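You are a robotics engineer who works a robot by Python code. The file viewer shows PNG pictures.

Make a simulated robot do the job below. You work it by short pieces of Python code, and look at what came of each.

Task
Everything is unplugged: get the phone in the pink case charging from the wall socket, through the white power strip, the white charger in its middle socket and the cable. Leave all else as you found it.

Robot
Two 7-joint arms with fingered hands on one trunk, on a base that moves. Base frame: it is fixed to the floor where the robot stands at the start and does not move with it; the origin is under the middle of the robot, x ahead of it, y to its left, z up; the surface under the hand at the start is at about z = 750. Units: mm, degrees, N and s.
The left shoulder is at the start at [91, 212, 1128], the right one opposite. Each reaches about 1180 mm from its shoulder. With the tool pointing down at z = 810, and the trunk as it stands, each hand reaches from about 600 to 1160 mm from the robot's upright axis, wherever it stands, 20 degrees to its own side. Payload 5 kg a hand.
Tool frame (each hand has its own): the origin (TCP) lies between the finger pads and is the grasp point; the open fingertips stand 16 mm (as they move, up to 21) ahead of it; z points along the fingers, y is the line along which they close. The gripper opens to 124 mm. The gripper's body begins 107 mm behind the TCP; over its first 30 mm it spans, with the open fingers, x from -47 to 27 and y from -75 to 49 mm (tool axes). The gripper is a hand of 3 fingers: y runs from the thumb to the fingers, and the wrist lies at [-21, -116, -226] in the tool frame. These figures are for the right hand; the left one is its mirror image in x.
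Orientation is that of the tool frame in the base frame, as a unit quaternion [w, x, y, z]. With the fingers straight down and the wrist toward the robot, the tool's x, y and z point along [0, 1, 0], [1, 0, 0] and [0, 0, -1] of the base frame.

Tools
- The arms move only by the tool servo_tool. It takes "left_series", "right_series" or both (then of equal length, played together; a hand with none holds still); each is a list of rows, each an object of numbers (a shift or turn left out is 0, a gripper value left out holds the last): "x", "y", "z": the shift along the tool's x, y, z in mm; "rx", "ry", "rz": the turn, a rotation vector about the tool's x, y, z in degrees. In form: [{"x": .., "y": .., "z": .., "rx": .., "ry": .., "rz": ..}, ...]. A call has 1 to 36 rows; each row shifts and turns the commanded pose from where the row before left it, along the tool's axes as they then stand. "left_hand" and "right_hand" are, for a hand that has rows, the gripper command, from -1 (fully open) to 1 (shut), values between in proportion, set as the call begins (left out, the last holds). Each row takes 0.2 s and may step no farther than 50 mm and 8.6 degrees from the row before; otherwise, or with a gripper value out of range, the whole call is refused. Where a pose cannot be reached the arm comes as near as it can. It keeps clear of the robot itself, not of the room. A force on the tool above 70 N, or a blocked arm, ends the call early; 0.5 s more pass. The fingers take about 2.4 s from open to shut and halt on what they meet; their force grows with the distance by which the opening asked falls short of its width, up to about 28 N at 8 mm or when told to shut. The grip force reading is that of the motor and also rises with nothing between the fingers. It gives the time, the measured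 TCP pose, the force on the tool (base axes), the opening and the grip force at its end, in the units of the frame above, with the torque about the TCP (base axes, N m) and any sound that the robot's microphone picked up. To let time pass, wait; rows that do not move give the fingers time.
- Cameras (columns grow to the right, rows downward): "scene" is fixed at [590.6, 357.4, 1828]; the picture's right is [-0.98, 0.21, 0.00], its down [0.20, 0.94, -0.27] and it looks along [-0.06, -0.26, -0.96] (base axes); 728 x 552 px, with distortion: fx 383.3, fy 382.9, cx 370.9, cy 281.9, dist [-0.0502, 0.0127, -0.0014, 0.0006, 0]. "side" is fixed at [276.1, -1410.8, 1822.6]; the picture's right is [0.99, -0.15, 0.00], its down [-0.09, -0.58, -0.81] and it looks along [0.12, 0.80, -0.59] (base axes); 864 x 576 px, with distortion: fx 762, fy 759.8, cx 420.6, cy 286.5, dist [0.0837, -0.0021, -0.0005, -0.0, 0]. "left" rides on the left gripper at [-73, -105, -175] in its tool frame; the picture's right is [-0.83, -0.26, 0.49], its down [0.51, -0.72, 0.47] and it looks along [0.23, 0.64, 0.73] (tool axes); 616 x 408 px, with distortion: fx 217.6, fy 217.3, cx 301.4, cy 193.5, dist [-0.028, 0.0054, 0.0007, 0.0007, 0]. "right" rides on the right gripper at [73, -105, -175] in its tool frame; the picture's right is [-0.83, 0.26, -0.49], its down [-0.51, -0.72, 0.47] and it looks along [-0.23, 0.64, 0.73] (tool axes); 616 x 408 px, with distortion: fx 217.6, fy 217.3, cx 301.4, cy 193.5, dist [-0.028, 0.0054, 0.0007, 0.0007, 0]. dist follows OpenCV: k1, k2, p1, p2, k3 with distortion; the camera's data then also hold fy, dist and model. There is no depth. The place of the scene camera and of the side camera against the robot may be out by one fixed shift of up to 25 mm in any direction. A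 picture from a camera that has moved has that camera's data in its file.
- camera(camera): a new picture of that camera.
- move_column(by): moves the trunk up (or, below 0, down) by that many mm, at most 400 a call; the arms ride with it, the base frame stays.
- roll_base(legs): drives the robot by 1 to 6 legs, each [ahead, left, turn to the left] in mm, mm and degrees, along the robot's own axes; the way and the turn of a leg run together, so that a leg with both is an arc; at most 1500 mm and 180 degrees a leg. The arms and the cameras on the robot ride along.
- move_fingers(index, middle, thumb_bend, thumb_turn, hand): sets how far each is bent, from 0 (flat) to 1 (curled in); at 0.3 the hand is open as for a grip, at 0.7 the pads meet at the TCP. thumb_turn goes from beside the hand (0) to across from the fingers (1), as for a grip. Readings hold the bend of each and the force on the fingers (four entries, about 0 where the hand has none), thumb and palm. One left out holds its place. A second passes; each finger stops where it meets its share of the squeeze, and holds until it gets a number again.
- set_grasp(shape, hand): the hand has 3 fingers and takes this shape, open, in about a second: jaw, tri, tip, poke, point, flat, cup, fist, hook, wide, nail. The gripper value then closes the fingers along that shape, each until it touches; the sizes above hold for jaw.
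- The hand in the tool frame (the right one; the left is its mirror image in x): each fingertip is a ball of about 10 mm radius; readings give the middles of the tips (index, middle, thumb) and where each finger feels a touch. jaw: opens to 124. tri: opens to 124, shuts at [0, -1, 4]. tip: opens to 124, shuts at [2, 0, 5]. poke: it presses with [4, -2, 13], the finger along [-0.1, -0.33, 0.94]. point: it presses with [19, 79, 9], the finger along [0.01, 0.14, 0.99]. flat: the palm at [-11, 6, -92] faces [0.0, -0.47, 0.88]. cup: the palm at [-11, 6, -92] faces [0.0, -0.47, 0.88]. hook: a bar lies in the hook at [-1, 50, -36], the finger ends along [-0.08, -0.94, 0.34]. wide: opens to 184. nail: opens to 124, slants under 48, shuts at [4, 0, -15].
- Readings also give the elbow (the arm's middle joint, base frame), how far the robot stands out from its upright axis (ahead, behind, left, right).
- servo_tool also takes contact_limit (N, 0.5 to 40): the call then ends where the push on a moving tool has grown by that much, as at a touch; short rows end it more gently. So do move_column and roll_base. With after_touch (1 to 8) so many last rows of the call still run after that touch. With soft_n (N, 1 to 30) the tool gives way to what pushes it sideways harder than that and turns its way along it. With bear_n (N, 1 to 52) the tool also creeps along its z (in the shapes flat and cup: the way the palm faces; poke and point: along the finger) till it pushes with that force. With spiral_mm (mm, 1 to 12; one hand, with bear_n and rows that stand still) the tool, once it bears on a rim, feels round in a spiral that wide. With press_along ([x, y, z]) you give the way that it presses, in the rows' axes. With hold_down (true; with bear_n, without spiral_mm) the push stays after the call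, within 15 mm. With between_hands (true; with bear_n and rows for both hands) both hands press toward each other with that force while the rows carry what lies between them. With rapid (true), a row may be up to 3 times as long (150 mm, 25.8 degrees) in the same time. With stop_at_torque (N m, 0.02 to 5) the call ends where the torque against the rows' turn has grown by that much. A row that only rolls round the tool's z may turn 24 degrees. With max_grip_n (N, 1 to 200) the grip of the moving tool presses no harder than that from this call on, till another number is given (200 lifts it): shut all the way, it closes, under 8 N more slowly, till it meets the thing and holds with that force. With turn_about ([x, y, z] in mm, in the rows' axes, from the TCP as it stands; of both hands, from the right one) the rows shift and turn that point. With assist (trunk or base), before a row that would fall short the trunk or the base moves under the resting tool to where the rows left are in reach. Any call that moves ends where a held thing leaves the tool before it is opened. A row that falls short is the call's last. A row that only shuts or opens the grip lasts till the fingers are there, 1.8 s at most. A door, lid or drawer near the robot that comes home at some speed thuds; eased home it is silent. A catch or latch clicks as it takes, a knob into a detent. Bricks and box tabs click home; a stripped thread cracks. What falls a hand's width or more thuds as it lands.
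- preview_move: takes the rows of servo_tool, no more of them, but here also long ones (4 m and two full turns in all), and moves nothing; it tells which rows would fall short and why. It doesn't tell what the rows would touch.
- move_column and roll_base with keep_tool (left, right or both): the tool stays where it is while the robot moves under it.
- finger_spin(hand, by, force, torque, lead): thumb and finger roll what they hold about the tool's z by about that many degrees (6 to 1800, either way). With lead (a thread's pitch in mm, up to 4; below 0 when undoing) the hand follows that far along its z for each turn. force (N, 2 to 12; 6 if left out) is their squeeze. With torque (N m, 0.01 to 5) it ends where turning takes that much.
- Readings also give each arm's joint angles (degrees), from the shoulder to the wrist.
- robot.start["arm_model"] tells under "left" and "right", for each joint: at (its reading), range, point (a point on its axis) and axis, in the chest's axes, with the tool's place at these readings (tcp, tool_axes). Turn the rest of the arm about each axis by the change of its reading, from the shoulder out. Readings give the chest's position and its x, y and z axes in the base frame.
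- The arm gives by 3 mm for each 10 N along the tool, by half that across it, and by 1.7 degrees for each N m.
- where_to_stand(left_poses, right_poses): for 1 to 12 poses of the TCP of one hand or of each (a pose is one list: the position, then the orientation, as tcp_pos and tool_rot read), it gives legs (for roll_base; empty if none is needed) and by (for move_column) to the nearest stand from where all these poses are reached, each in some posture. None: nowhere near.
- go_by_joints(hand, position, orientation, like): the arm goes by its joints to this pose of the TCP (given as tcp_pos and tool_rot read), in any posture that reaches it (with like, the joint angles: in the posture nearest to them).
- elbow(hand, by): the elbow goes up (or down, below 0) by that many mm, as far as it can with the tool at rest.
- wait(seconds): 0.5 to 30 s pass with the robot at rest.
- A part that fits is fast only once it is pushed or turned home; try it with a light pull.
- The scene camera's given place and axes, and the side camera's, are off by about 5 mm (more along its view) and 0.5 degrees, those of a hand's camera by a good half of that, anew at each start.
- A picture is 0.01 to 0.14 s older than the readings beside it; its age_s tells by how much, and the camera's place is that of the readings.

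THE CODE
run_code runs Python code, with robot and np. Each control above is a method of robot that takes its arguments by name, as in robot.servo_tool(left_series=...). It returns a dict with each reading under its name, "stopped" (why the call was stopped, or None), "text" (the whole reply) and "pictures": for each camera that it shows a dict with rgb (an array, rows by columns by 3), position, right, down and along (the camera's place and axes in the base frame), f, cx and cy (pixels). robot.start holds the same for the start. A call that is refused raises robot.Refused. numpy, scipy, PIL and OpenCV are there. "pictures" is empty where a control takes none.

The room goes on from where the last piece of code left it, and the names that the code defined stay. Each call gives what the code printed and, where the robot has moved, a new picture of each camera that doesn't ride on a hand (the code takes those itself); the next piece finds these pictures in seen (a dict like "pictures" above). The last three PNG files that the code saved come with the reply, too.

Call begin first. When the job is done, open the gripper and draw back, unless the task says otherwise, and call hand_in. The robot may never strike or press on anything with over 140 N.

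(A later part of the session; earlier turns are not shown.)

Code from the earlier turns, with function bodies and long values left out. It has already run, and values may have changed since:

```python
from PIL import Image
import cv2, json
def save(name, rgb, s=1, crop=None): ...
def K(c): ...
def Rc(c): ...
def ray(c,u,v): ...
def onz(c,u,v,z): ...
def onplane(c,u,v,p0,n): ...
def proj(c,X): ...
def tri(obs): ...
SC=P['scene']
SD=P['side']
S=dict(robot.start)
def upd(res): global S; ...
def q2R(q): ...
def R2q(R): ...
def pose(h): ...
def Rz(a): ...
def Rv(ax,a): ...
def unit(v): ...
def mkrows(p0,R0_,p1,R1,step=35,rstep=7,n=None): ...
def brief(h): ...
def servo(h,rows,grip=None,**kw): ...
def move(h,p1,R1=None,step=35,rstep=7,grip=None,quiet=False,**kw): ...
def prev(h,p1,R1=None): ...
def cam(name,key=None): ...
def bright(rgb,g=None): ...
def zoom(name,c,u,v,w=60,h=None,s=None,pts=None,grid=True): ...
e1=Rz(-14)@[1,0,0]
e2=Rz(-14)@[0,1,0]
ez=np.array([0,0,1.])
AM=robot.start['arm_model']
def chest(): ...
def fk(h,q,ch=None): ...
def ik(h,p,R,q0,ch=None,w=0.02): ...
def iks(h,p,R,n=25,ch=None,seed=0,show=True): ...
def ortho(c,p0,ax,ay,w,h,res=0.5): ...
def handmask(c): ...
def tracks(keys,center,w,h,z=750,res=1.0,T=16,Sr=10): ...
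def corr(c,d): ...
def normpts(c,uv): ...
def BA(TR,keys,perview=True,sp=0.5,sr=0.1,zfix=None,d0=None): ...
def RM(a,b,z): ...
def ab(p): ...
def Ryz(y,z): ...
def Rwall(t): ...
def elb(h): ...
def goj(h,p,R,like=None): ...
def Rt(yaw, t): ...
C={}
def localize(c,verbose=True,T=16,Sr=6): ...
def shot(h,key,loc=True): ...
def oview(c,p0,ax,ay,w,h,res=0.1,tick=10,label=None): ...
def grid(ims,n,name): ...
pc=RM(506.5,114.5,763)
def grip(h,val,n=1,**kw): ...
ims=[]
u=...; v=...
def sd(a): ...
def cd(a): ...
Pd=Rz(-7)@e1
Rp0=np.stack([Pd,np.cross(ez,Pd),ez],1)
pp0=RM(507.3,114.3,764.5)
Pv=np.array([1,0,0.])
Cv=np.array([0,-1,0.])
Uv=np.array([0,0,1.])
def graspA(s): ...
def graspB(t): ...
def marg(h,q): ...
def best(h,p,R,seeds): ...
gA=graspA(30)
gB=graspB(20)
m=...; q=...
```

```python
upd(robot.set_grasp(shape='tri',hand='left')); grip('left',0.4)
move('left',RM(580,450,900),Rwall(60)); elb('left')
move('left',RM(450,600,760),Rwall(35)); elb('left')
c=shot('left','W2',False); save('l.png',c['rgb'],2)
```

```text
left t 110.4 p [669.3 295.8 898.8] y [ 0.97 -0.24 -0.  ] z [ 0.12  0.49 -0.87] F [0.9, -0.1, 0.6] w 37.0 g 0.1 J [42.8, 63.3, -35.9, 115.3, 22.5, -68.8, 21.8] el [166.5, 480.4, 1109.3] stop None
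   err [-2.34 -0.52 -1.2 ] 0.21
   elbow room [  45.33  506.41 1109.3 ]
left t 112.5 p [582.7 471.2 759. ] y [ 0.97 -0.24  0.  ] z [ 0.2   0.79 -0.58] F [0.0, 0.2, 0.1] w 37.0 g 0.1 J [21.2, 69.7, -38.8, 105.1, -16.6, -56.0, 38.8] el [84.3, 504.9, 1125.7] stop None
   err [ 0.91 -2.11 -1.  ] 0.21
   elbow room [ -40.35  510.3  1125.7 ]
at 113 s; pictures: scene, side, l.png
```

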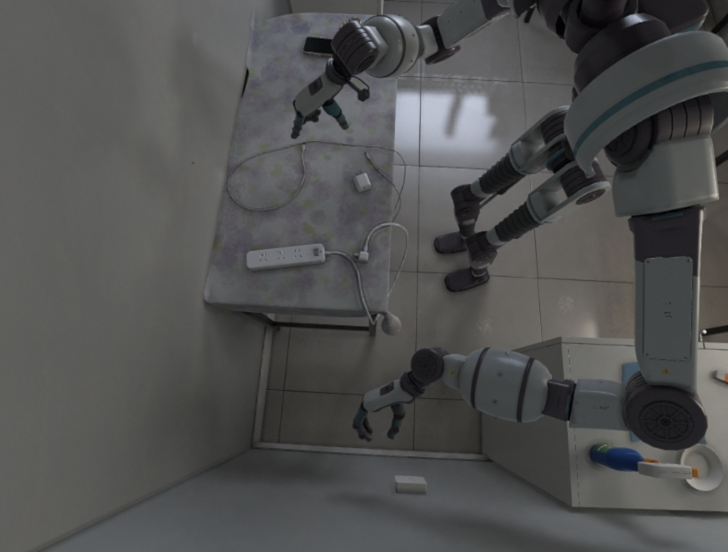

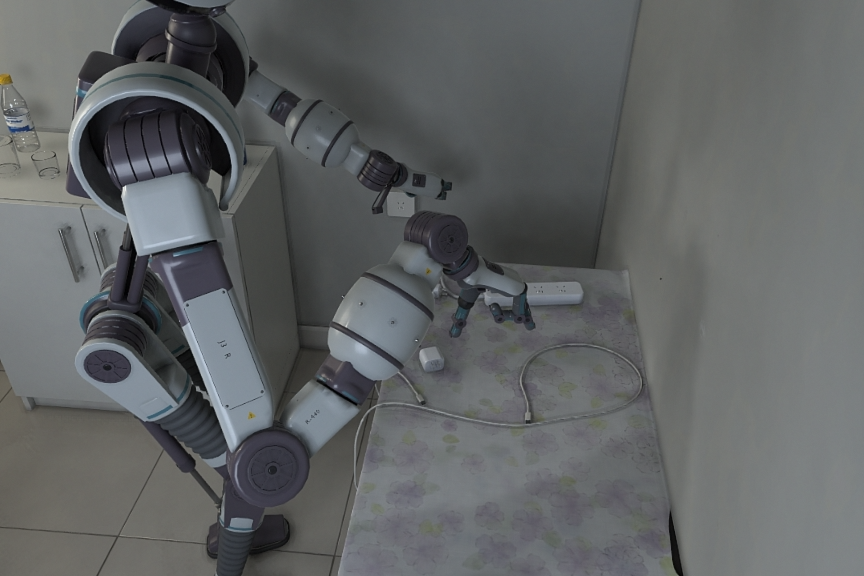

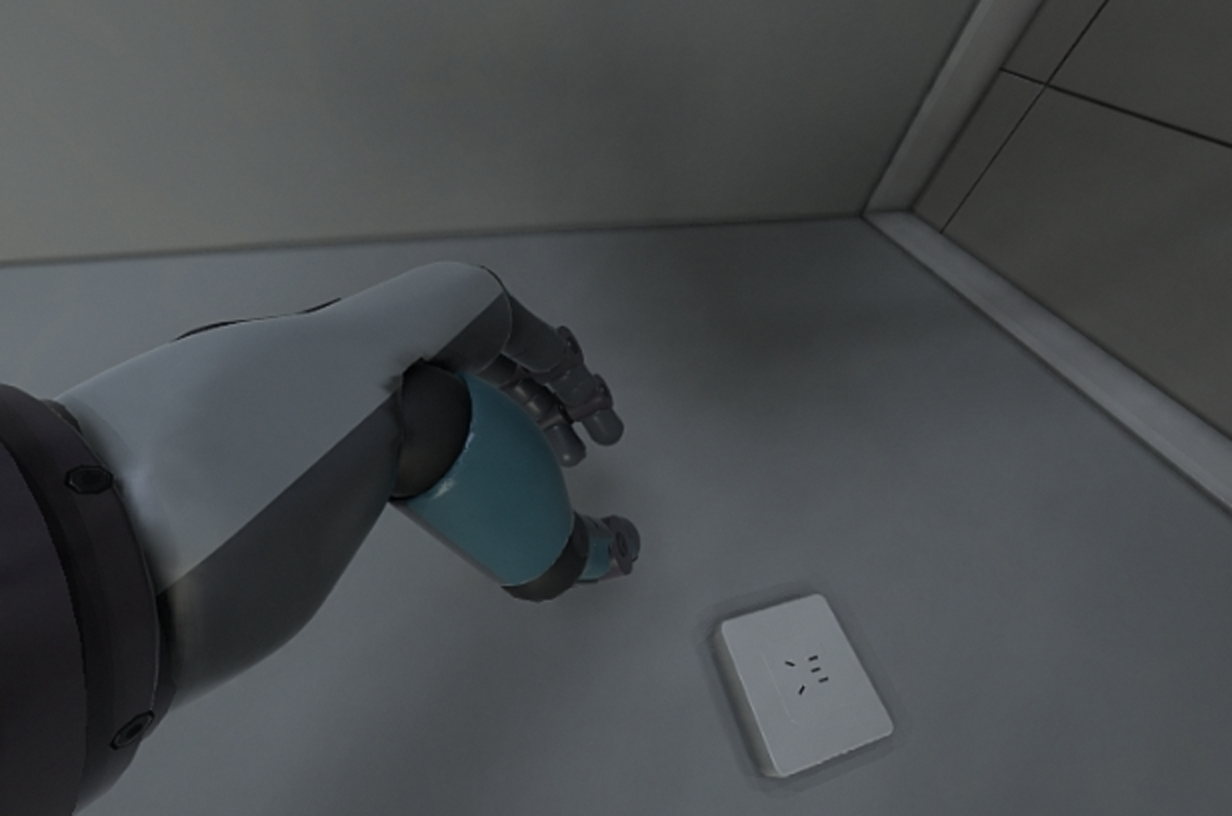

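```python
X,rs=tri([(C['W1'],783/2-.25,626/2-.25),(C['W2'],815/2-.25,669/2-.25)]); print(ab(X),rs)
X,rs=tri([(C['W2'],815/2-.25,669/2-.25),(SD,370+245/8,180+222/8)]); print(ab(X),rs)
move('left',RM(420,660,680),Rwall(20)); elb('left'); shot('left','W3',False)
move('left',RM(350,660,690),Rwall(20)); elb('left'); shot('left','W4',False)
X,rs=tri([(C['W2'],815/2-.25,669/2-.25),(C['W1'],783/2-.25,626/2-.25)])
for i,k in enumerate(['W3','W4']):
    u,v=proj(C[k],X); zoom('z%d.png'%i,C[k],u,v,55)
```

```text
[357.09 738.56 620.36] [0.57 0.57]
[355.49 722.52 637.83] [7.31 7.31]
left t 116.1 p [566.8 539.5 679.8] y [ 0.97 -0.24 -0.  ] z [ 0.22  0.91 -0.34] F [0.5, 0.3, 0.2] w 37.0 g 0.0 J [19.9, 60.7, -42.1, 87.9, -41.2, -56.2, 46.2] el [76.4, 469.0, 1057.9] stop None
   err [-0.39  0.71 -0.2 ] 0.46
   elbow room [ -39.33  473.55 1057.9 ]
left t 117.5 p [500.3 556.2 688.8] y [ 0.97 -0.25  0.  ] z [ 0.23  0.91 -0.34] F [0.0, -1.0, -0.5] w 37.0 g 0.1 J [12.2, 67.8, -42.2, 94.3, -42.5, -59.8, 53.6] el [48.8, 499.2, 1103.6] stop None
   err [ 1.03  0.48 -1.2 ] 0.38
   elbow room [ -73.42  496.18 1103.6 ]
z0.png origin 322 247 scale 9
z1.png origin 305 191 scale 9
at 118 s; pictures: scene, side, z0.png, z1.png
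```

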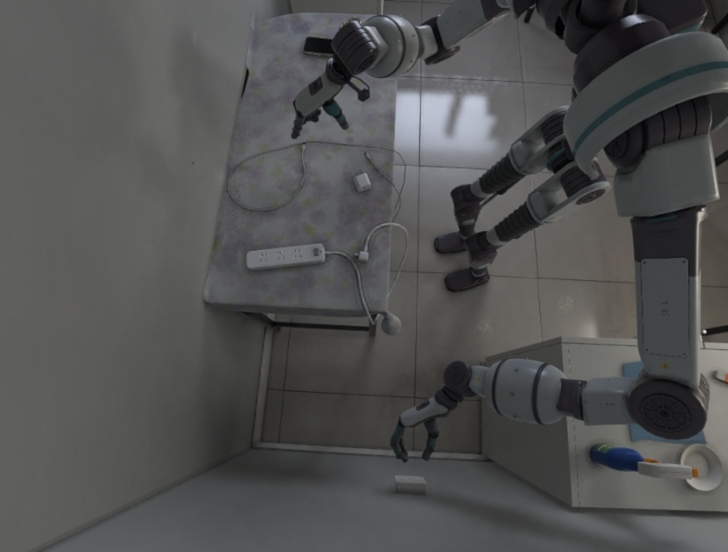

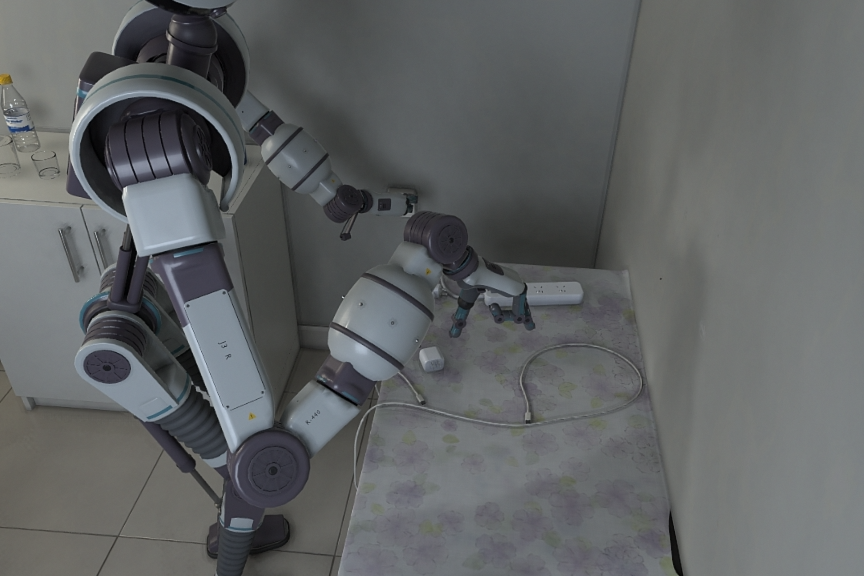

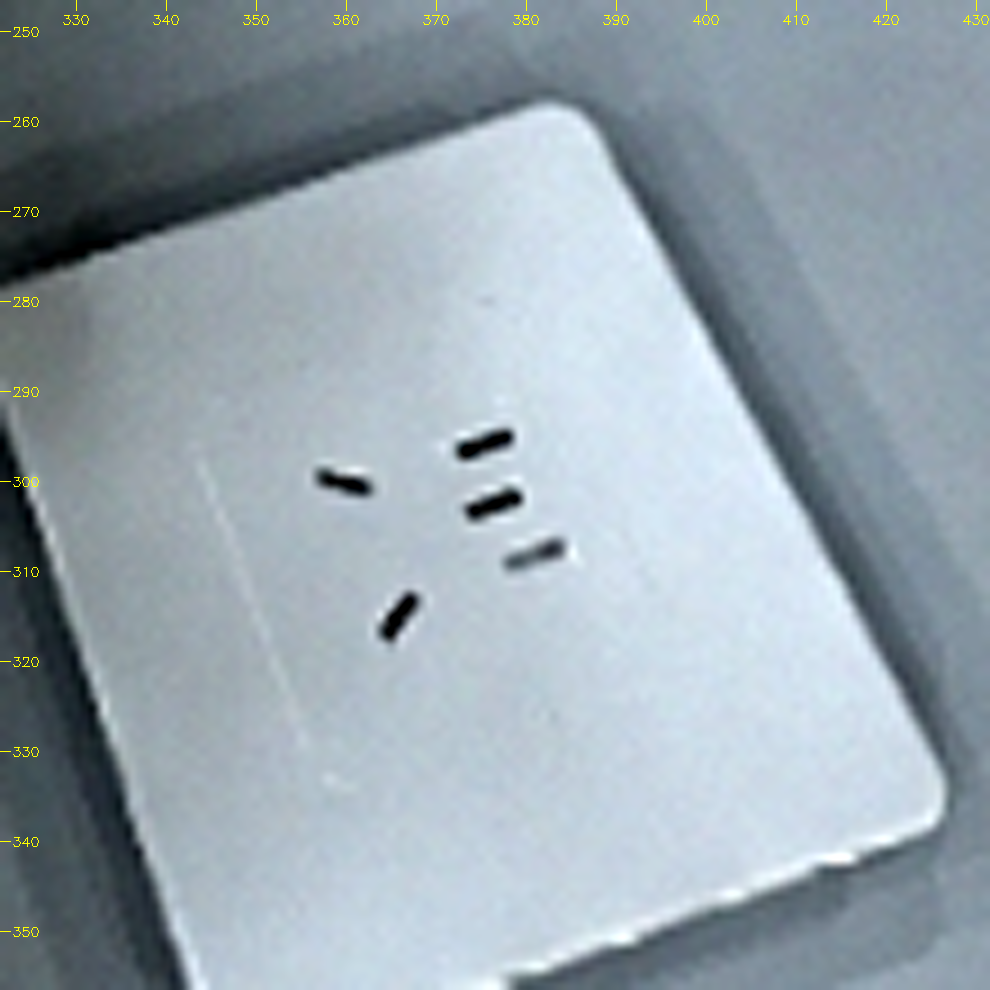

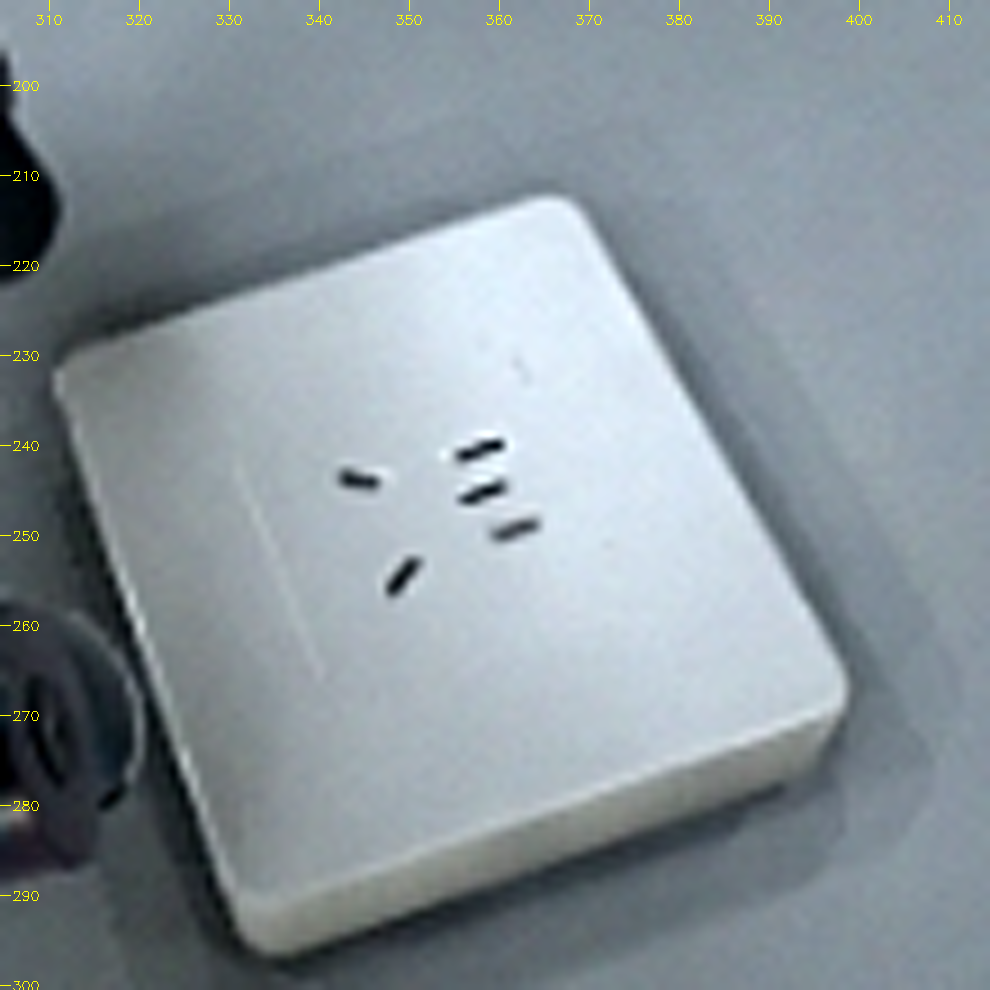

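```python
move('left',RM(400,700,660),Rwall(20)); elb('left'); shot('left','W5',False)
move('left',RM(470,700,640),Rwall(20)); elb('left'); shot('left','W6',False)
def blob(c,u,v,r=4,it=3):
    g=c['rgb'].astype(np.float32).mean(2)
    for _ in range(it):
        x0,y0=int(round(u)),int(round(v)); R_=r+5
        sub=g[y0-R_:y0+R_+1,x0-R_:x0+R_+1]; bg=np.median(sub)
        d=bg-sub; yy,xx=np.mgrid[y0-R_:y0+R_+1,x0-R_:x0+R_+1]
        near=((xx-u)**2+(yy-v)**2)<=2.0**2
        pk=np.unravel_index(np.argmax(d*near),d.shape)
        n,lab=cv2.connectedComponents((d>0.3*d[pk]).astype(np.uint8),connectivity=8)
        w=np.minimum(d,0.8*d[pk])*(lab==lab[pk]); u,v=(w*xx).sum()/w.sum(),(w*yy).sum()/w.sum()
    return u,v
uv3=[(375.4,295.9),(376.5,302.5),(381,308.2),(359.8,300),(365.9,315)]
uv4=[(357.9,240.5),(358.2,245.3),(362,249.4),(344.5,243.8),(349.4,254.6)]
WS=[]
for a,b in zip(uv3,uv4):
    obs=[(C['W3'],*blob(C['W3'],*a)),(C['W4'],*blob(C['W4'],*b))]
    X,rs=tri(obs)
    for k in ['W5','W6','W2','W1']:
        obs.append((C[k],*blob(C[k],*proj(C[k],X)))); X,rs=tri(obs)
    print(ab(X),rs); WS.append(X)
WS=np.array(WS)
grid([oview(C[k],WS[1],e1,-ez,110,110,0.27,label=k) for k in ['W1','W2','W3','W4','W5','W6']],3,'z1.png')
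# wall direction from the skirting board
for k,pp in [('W2',[(432,107),(615,256)]),('W1',[(418,121),(615,305)])]:
    n=np.cross(ray(C[k],*pp[0])[1],ray(C[k],*pp[1])[1]); d=np.cross(n,ez); print(k,np.degrees(np.arctan(d[1]/d[0])))
```

```text
left t 120.7 p [555.6 583.8 661.8] y [ 0.97 -0.24 -0.  ] z [ 0.22  0.91 -0.35] F [0.3, -0.7, 0.8] w 37.0 g 0.1 J [19.2, 61.3, -41.6, 82.9, -43.6, -51.7, 51.4] el [76.1, 470.1, 1059.6] stop None
   err [-1.86  1.36  1.8 ] 0.39
   elbow room [ -39.89  474.55 1059.6 ]
left t 122.1 p [627.4 564.7 639.8] y [ 0.97 -0.24 -0.  ] z [ 0.22  0.91 -0.35] F [0.1, 0.3, -0.1] w 37.0 g 0.0 J [28.2, 53.5, -43.1, 73.5, -44.3, -47.6, 46.7] el [121.5, 432.0, 1013.1] stop None
   err [ 2.02 -0.8  -0.2 ] 0.37
   elbow room [  13.38  448.56 1013.1 ]
[363.49 737.92 619.41] [0.64 0.57 0.17 0.66 0.62 0.48]
[357.15 737.8  621.54] [0.76 0.9  0.13 0.83 0.26 0.44]
[350.74 738.36 619.59] [0.81 1.13 0.18 0.74 0.55 0.64]
[364.69 737.79 637.08] [0.76 0.95 0.21 0.87 0.31 0.52]
Traceback (most recent call last):
  File "code28", line 22, in <module>
    obs.append((C[k],*blob(C[k],*proj(C[k],X)))); X,rs=tri(obs)
                      ~~~~^^^^^^^^^^^^^^^^^^^^
  File "code28", line 11, in blob
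    pk=np.unravel_index(np.argmax(d*near),d.shape)
                                  ~^~~~~
ValueError: operands could not be broadcast together with shapes (15,19) (19,19)
at 122 s; pictures: scene, side
```

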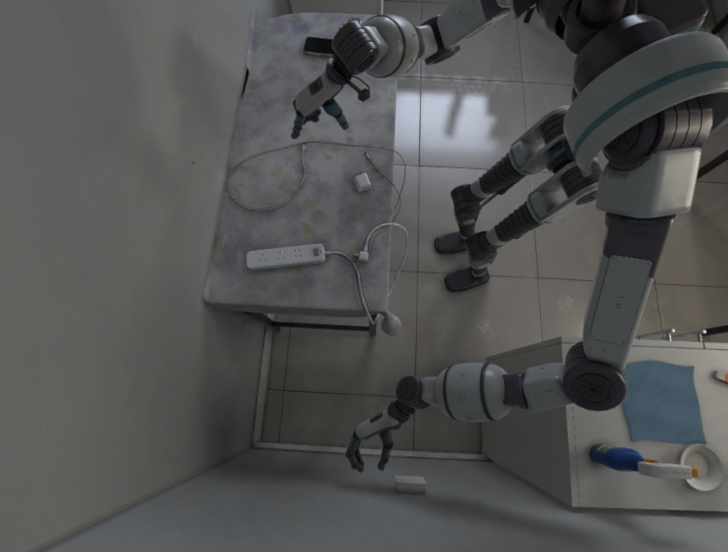

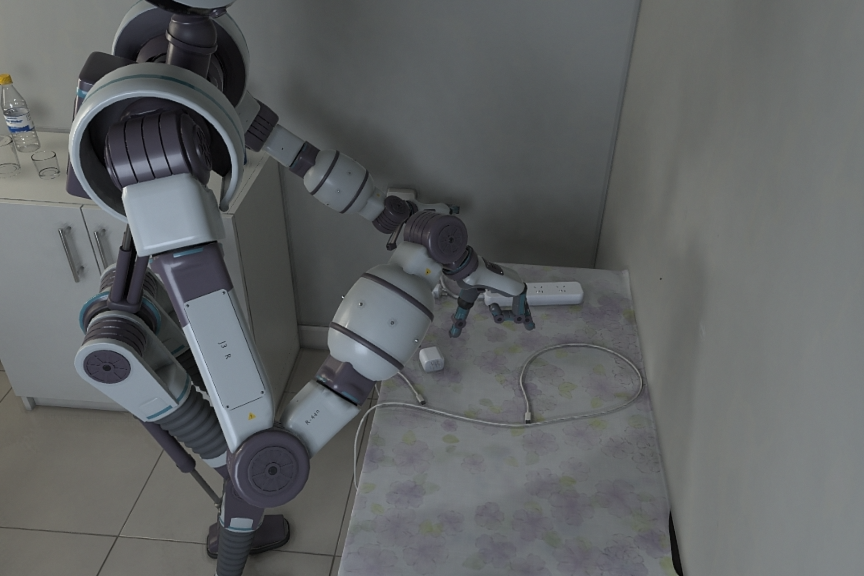

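```python
WS=np.array(WS); WSC=(WS[0]+WS[2])/2; print(ab(WSC))
grid([oview(C[k],WS[1],e1,-ez,110,110,0.27,label=k) for k in ['W1','W2','W3','W4','W5','W6']],3,'z1.png')
for k,pp in [('W2',[(432,107),(615,256)]),('W1',[(418,121),(615,305)])]:
    n=np.cross(ray(C[k],*pp[0])[1],ray(C[k],*pp[1])[1]); d=np.cross(n,ez); print(k,np.degrees(np.arctan(d[1]/d[0])))
for pp in [[(267,391),(480,400)],[(255,447),(485,457)]]:
    d=onz(SC,*pp[1],0)-onz(SC,*pp[0],0); print(np.degrees(np.arctan(d[1]/d[0])))
move('left',RM(450,600,760),Rwall(35)); elb('left')
move('left',RM(580,450,920),Rwall(60)); elb('left')
```

```text
[357.11 738.14 619.5 ]
W2 -16.016052231118543
W1 -15.666871252347132
-14.57759843100411
-14.553054080529892
left t 125.9 p [579.7 473.4 760.1] y [ 0.97 -0.24  0.01] z [ 0.21  0.79 -0.57] F [-0.3, -0.6, 0.0] w 37.0 g 0.1 J [21.8, 70.7, -40.1, 105.6, -17.5, -56.6, 40.5] el [82.3, 507.9, 1129.3] stop None
   err [-2.09  0.09  0.1 ] 0.65
   elbow room [ -43.02  512.72 1129.3 ]
left t 128.1 p [672.3 296.1 917.7] y [ 0.97 -0.24 -0.01] z [ 0.12  0.49 -0.87] F [0.0, -0.3, 1.4] w 37.0 g 0.0 J [44.2, 63.7, -35.2, 116.0, 24.5, -70.2, 20.3] el [171.3, 483.2, 1112.4] stop None
   err [ 0.66 -0.22 -2.3 ] 0.4
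   elbow room [  49.31  510.29 1112.4 ]
at 128 s; pictures: scene, side, z1.png
```

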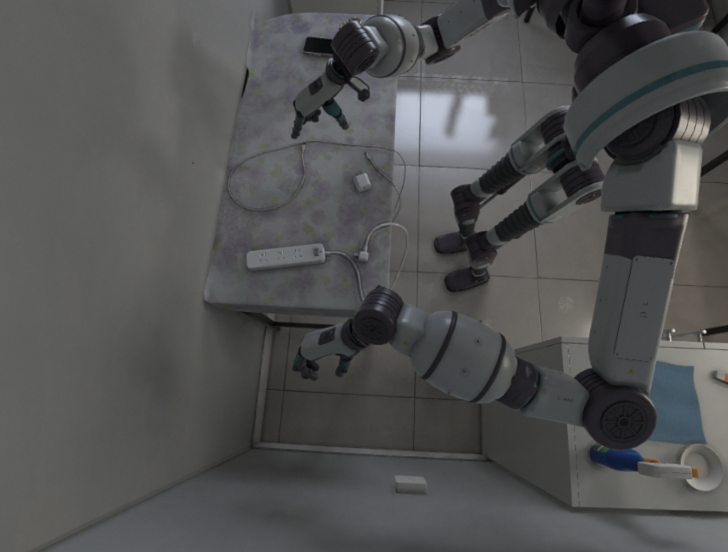

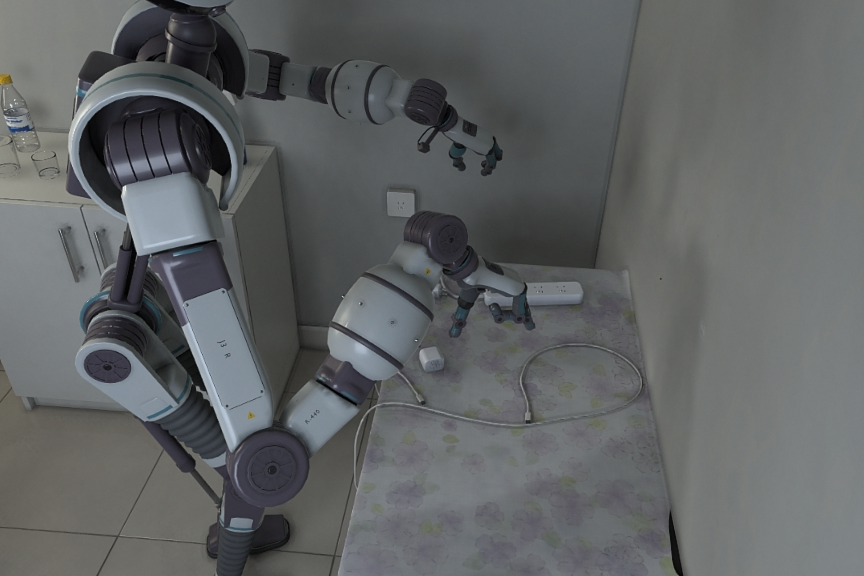

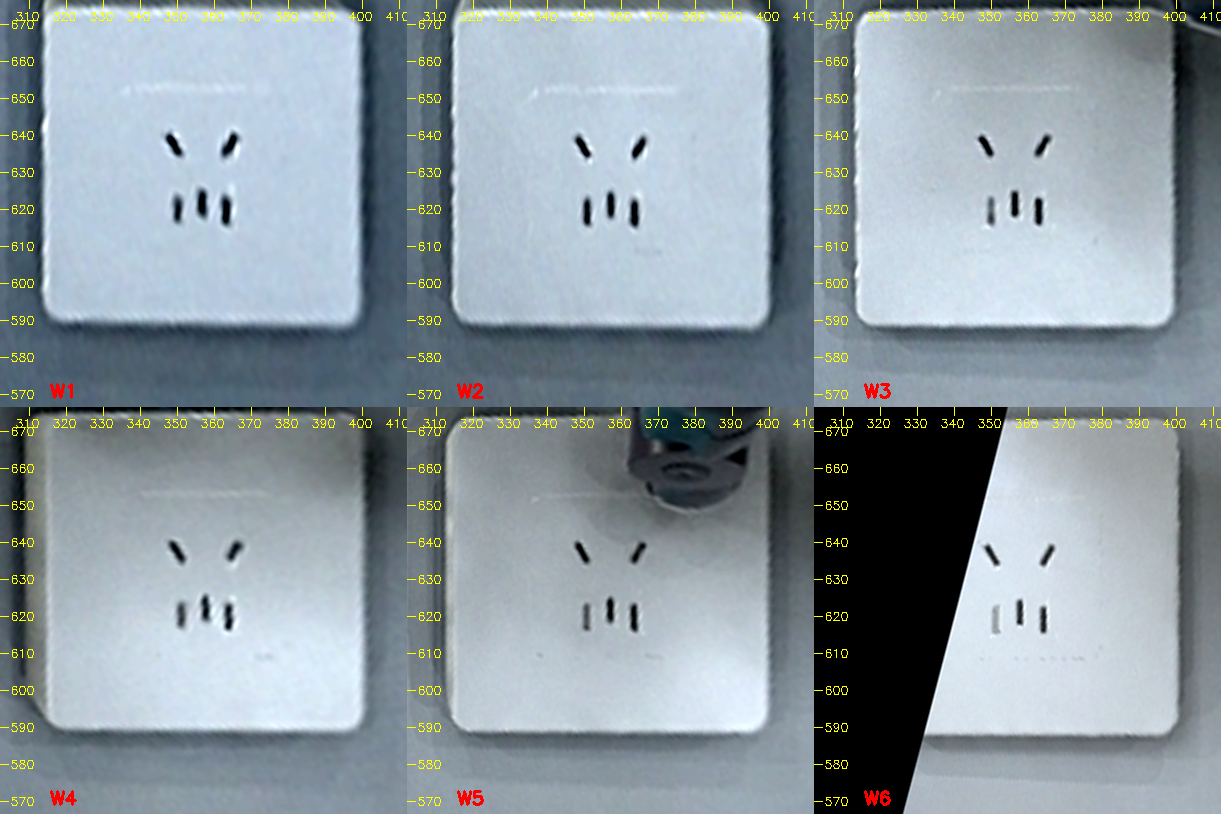

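```python
move('left',RM(680,380,980),Rwall(75)); elb('left')
grip('right',0.4)
pA=pp0+Rp0@gA[0]; RA=Rp0@gA[1]
print(ab(pA))
move('right',pA+[0,0,110]-30*RA[:,2],RA); elb('right')
move('right',pA-35*RA[:,2],RA); elb('right')
c=shot('right','A1'); 
def tips(h): p,R=pose(h); return np.array(S[h+'_fingertips'])@R.T+p
u,v=proj(c,pA); zoom('z1.png',c,u,v,70,pts=proj(c,np.vstack([tips('right')[[0,2]],pp0+Rp0@(-3.5*Pv+25*Cv)])))
print(ab(tips('right')))
```

```text
left t 131.5 p [750.2 203.7 982.8] y [ 0.97 -0.24  0.  ] z [ 0.07  0.25 -0.97] F [-0.8, -0.3, 0.1] w 37.0 g 0.1 J [57.7, 51.0, -33.7, 107.3, 38.0, -77.5, 16.0] el [269.0, 419.0, 1084.0] stop None
   err [-1.53 -0.51  2.8 ] 0.3
   elbow room [ 159.64  471.63 1084.  ]
[500.35  86.39 767.65]
right t 136.0 p [501.6 -50.5 904.4] y [ 0.93 -0.36  0.  ] z [ 0.18  0.46 -0.87] F [1.1, 0.2, 0.1] w 37.2 g 0.0 J [27.0, 12.0, -46.6, 132.7, -13.5, -91.2, 77.3] el [134.9, -432.9, 844.2] stop None
   err [0.59 0.72 0.77] 0.6
   elbow room [ 235.62 -387.41  844.2 ]
right t 137.2 p [500.1 -53.5 796.2] y [ 0.94 -0.35 -0.  ] z [ 0.18  0.48 -0.86] F [0.1, -0.2, 0.1] w 37.2 g 0.0 J [21.3, 16.2, -47.2, 124.0, -15.6, -75.5, 82.1] el [87.2, -467.8, 846.0] stop None
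   err [-0.01  0.06 -1.76] 0.63
   elbow room [ 197.78 -432.81  846.  ]
localize 103 [ 1.31  0.15 -0.34 -0.03  0.09 -0.06] res 0.17
z1.png origin 213 175 scale 7
[[526.41  70.34 792.37]
 [489.87  29.84 839.67]
 [468.94  74.77 793.01]]
at 137 s; pictures: scene, side, z1.png
```

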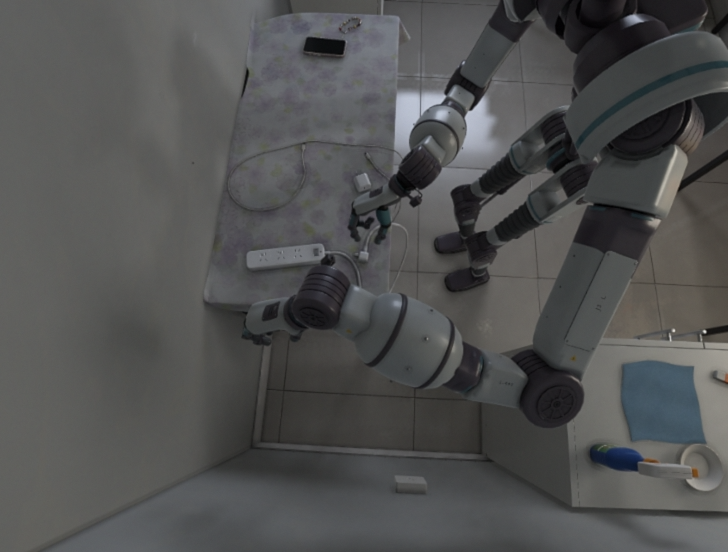

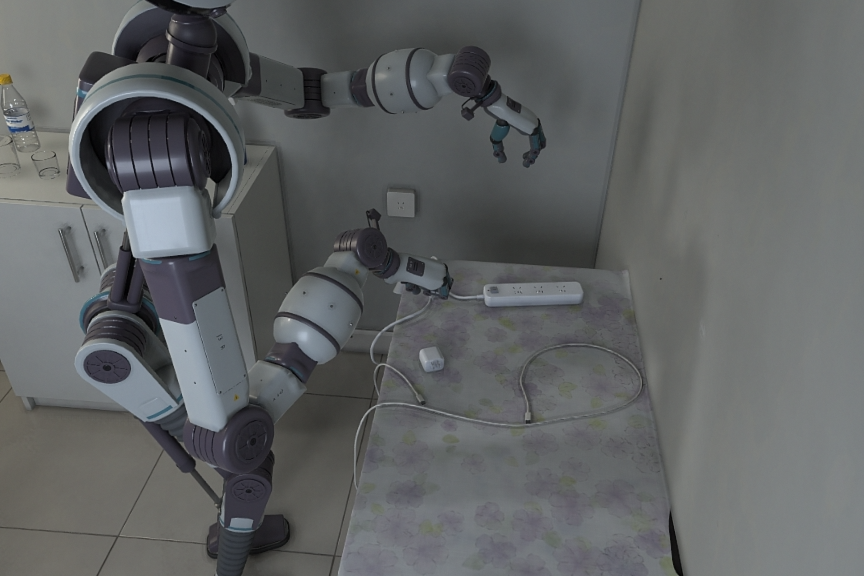

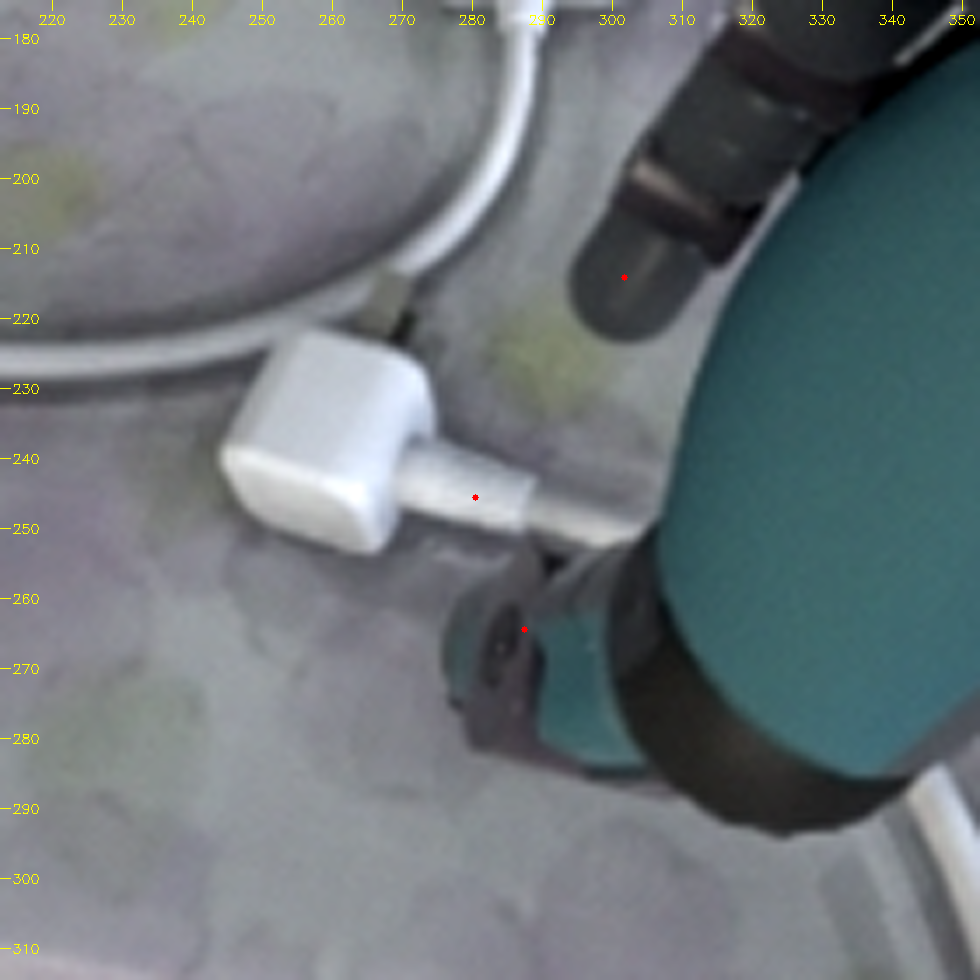

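```python
move('right',pA+[0,0,-1],RA,step=10,contact_limit=4)
print(ab(tips('right')))
res=grip('right',1.0,4,max_grip_n=18); print(res['text'][res['text'].find('right_tcp'):])
c=shot('right','A2'); u,v=proj(c,pA); zoom('z1.png',c,u,v,70,pts=proj(c,tips('right')[[0,2]]))
```

```text
right t 138.9 p [506.4 -36.3 767.4] y [ 0.93 -0.36 -0.  ] z [ 0.18  0.46 -0.87] F [0.8, -0.7, -0.3] w 37.2 g 0.0 J [21.2, 14.5, -48.2, 119.5, -17.9, -73.0, 83.5] el [83.9, -453.7, 840.2] stop None
   err [0.02 0.92 0.75] 0.32
[[528.37  88.25 763.55]
 [491.48  48.67 811.35]
 [470.94  93.21 764.14]]
right_tcp_pos: [506.3, -36.2, 767.6]
right_tool_rot: [-0.146, 0.798, 0.546, 0.212]
right_ft_force: [0.3, 0.1, 0.5]
right_mean force: [0.03, -0.04, -0.12]
right_moment: [-0.01, 0.0, -0.03]
right_width: 9.0
right_gripper_force: 18.1
right_shape: tip
right_bend: [0.67, 1.0, 0.68, 1.0]
right_finger forces: [15.2, 0.1, 0.1, 0.0, 15.6, 0.1]
right_fingertips: [[3.7, 13.9, 5.3], [-13.3, -4.4, -69.9], [-0.1, -11.2, 2.4]]
right_touch: [[3.0, 7.5, 3.2], -, [1.0, -1.5, 1.9]]
right_joint angles: [21.2, 14.5, -48.2, 119.5, -18.0, -73.0, 83.5]
right_elbow: [84.7, -454.9, 843.0]
right joints allow a turn about the tool's z of: [80.0, -360.0]
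trunk travel left (down, up): [-498.0, 65.0]
robot x, y, heading: [-0.4, -147.0, -0.1]
stands out: [828.0, 260.0, 671.0, 391.0]
chest position: [32.2, -148.0, 1317.4]
chest axes: [[0.9405, 0.0, -0.3398], [0.0, 1.0, 0.0], [0.3398, 0.0, 0.9405]]
localize 113 [ 0.8  -0.41 -0.14 -0.   -0.04 -0.03] res 0.16
z1.png origin 228 164 scale 7
at 142 s; pictures: scene, side, z1.png
```

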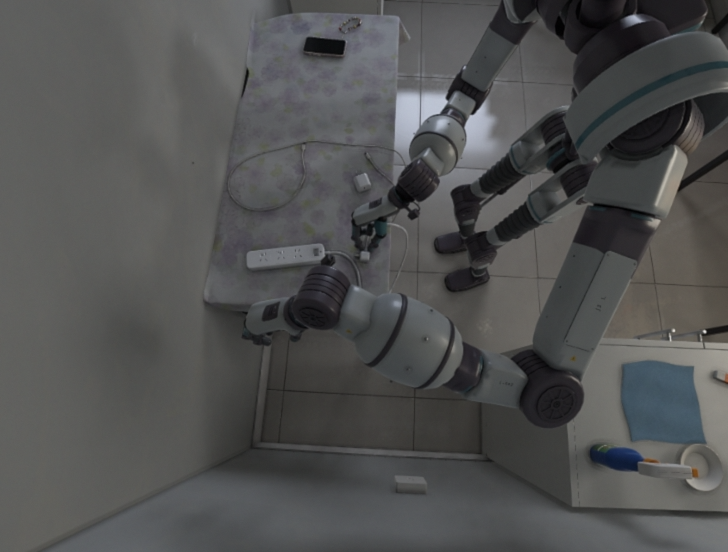

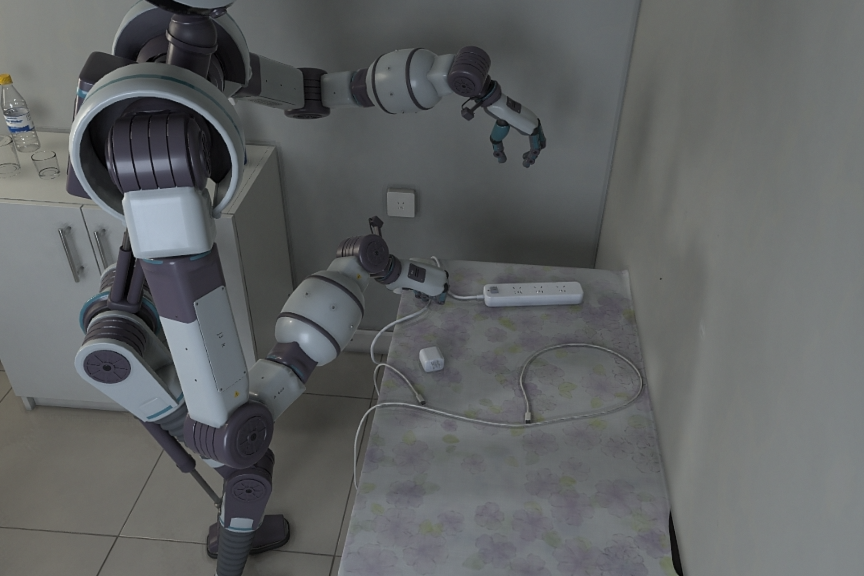

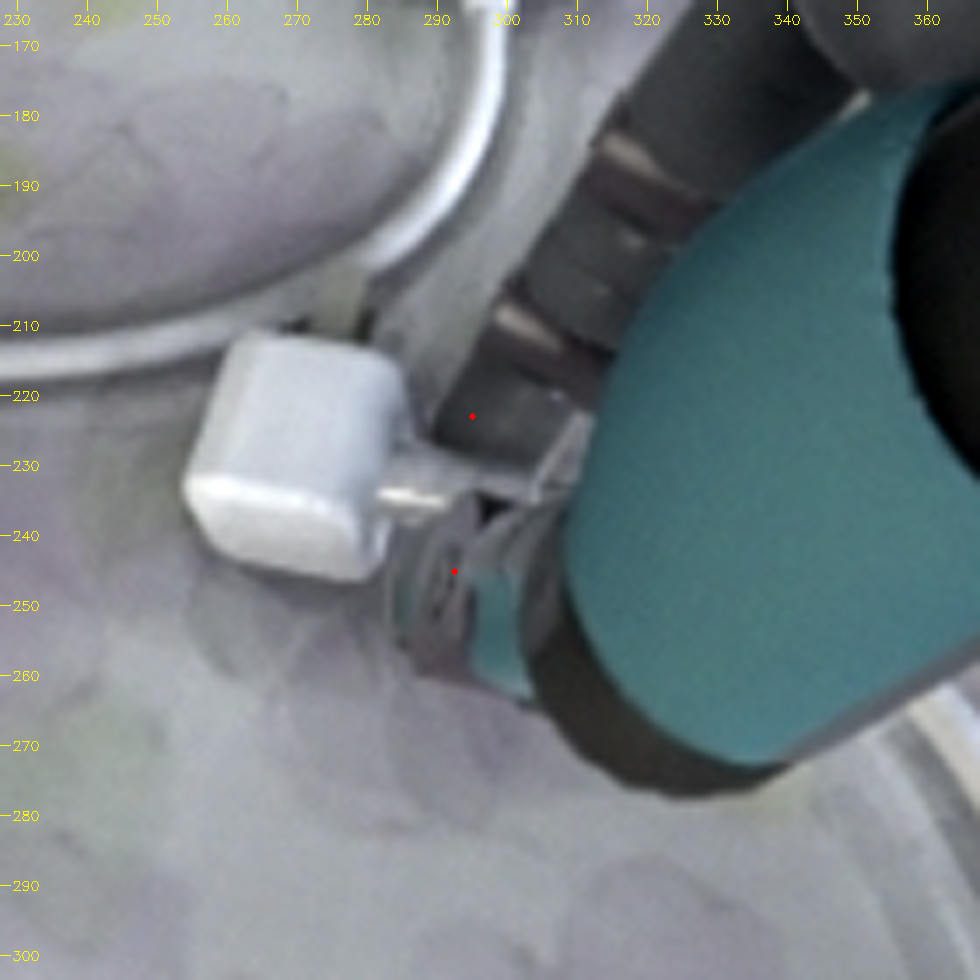

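```python
p,R=pose('right')
move('right',p+[0,0,40],R,step=8)
c=shot('right','A3'); u,v=proj(c,pose('right')[0]); zoom('z1.png',c,u,v,70)
move('right',p+[0,0,120]+40*e1,R,step=15)
c=shot('right','A4'); u,v=proj(c,pose('right')[0]); zoom('z2.png',c,u,v,70)
```

```text
right t 143.0 p [506.6 -37.2 808.1] y [ 0.93 -0.36 -0.  ] z [ 0.18  0.46 -0.87] F [0.0, -0.4, 0.8] w 8.5 g 18.0 J [22.6, 13.7, -47.8, 123.4, -16.7, -78.0, 81.5] el [98.6, -448.2, 839.3] stop None
   err [ 0.3 -1.   0.5] 0.0
localize 98 [ 1.24 -0.01 -0.97  0.03  0.1   0.04] res 0.16
z1.png origin 228 164 scale 7
right t 144.7 p [543.8 -46.3 885.6] y [ 0.93 -0.36 -0.  ] z [ 0.18  0.46 -0.87] F [0.4, 0.1, -0.4] w 8.4 g 18.4 J [29.5, 11.4, -44.4, 126.9, -10.5, -87.1, 77.0] el [154.0, -431.5, 849.9] stop None
   err [-1.31 -0.42 -2.  ] 0.07
localize 83 [ 0.95 -0.01 -0.61  0.03 -0.02 -0.07] res 0.22
z2.png origin 228 165 scale 7
at 145 s; pictures: scene, side, z1.png, z2.png
```

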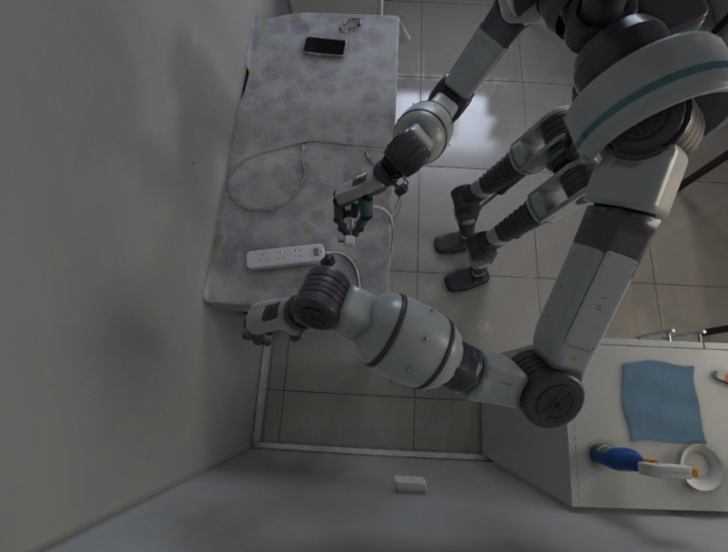

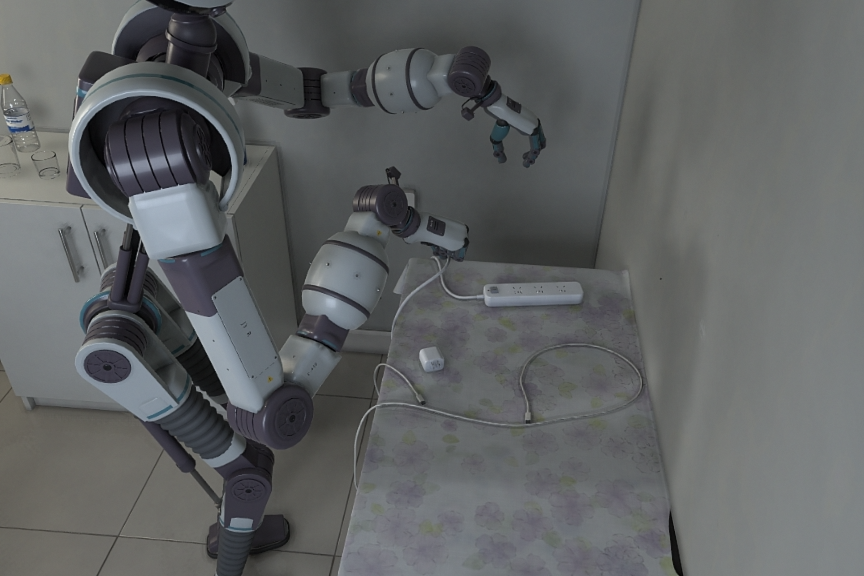

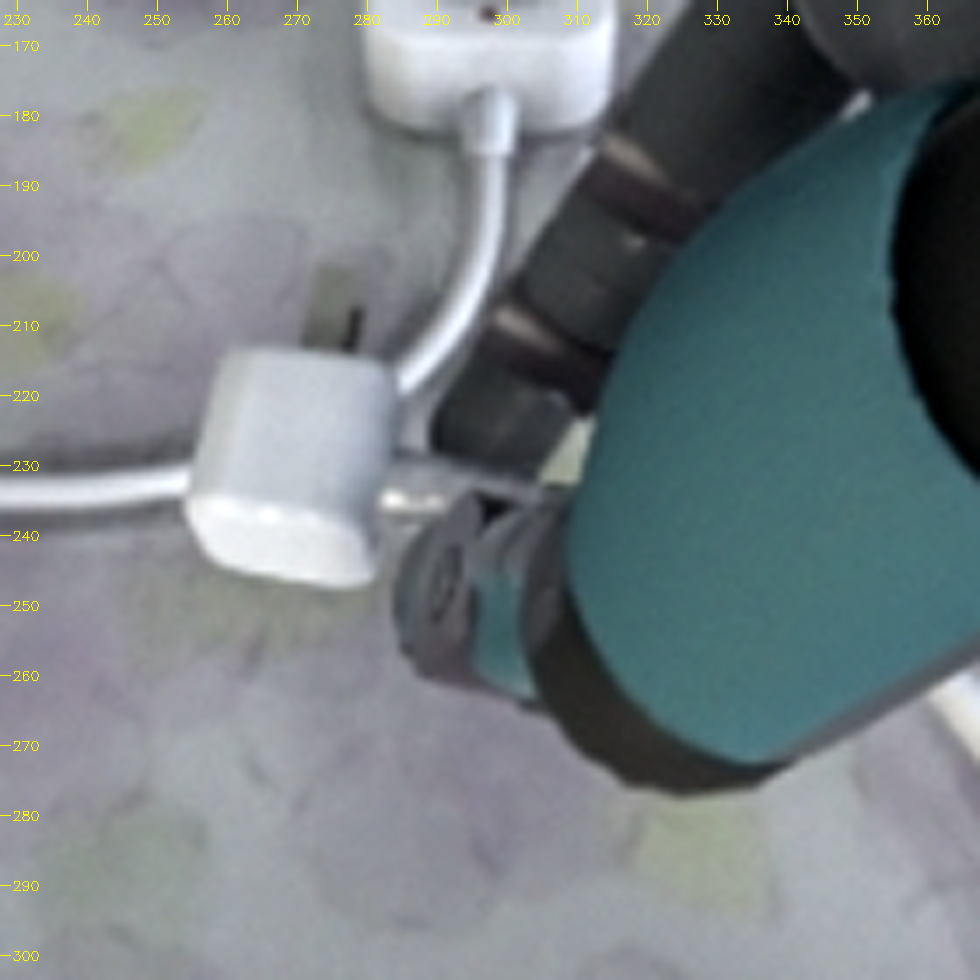

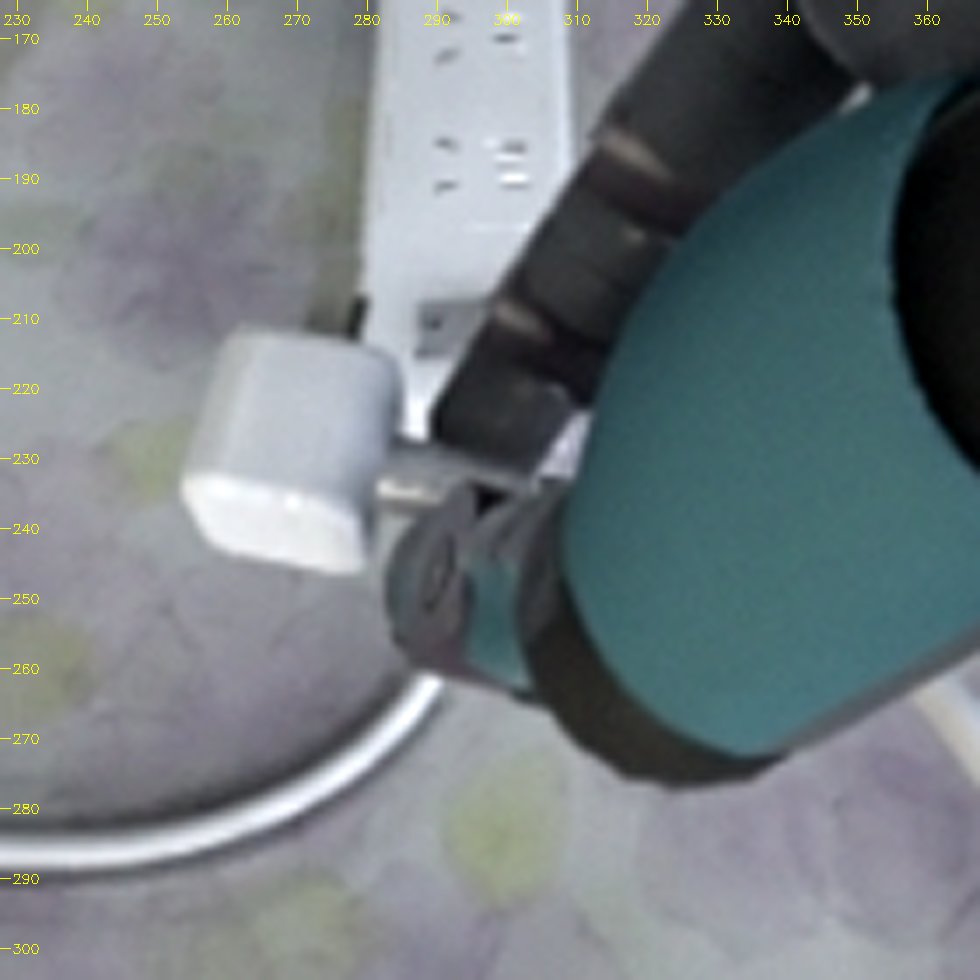

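```python
RpH=Rz(-14)@Rv([0,1,0],30)@Rv([1,0,0],25); ppH=RM(630,50,925)
move('right',ppH+RpH@gA[0],RpH@gA[1],step=15,rstep=4); elb('right')
pB=ppH+RpH@gB[0]; RB=RpH@gB[1]
pre=pB-90*RB[:,2]+40*e2
print(ab(pre),RB)
m,q=best('left',pre,RB,[S['left_joint angles']]); print(m,q,ab(fk('left',q)[2]).round(0))
r_=prev('left',pre+100*e2,RB)
```

```text
right t 147.1 p [ 610.7 -128.9  919. ] y [ 0.84 -0.21 -0.5 ] z [-0.08  0.86 -0.5 ] F [-0.8, -0.3, -0.7] w 8.4 g 17.6 J [30.1, 14.3, -17.0, 119.2, 38.4, -81.2, 76.5] el [164.4, -466.9, 860.9] stop None
   err [ 1.31 -0.46  0.23] 0.12
   elbow room [ 272.47 -413.26  860.9 ]
[557.48 119.23 982.61] [[ 0.69  0.34  0.64]
 [ 0.71 -0.52 -0.48]
 [ 0.17  0.78 -0.6 ]]
14.672362554406078 [ 16.6   57.17 -24.29 129.33  29.82  -2.4    8.14] [[  54.   -8. 1311.]
 [  33.   74. 1311.]
 [   0.  190. 1233.]
 [ -45.  460. 1037.]
 [  91.  410. 1019.]
 [ 348.  256. 1030.]
 [ 396.  229. 1029.]]
every row is in reach
left fingertips at the last pose, as now bent (base frame): [[599.0, 53.0, 999.0], [616.0, 71.0, 1004.0], [587.0, 92.0, 957.0]]
at 147 s; pictures: scene, side
```

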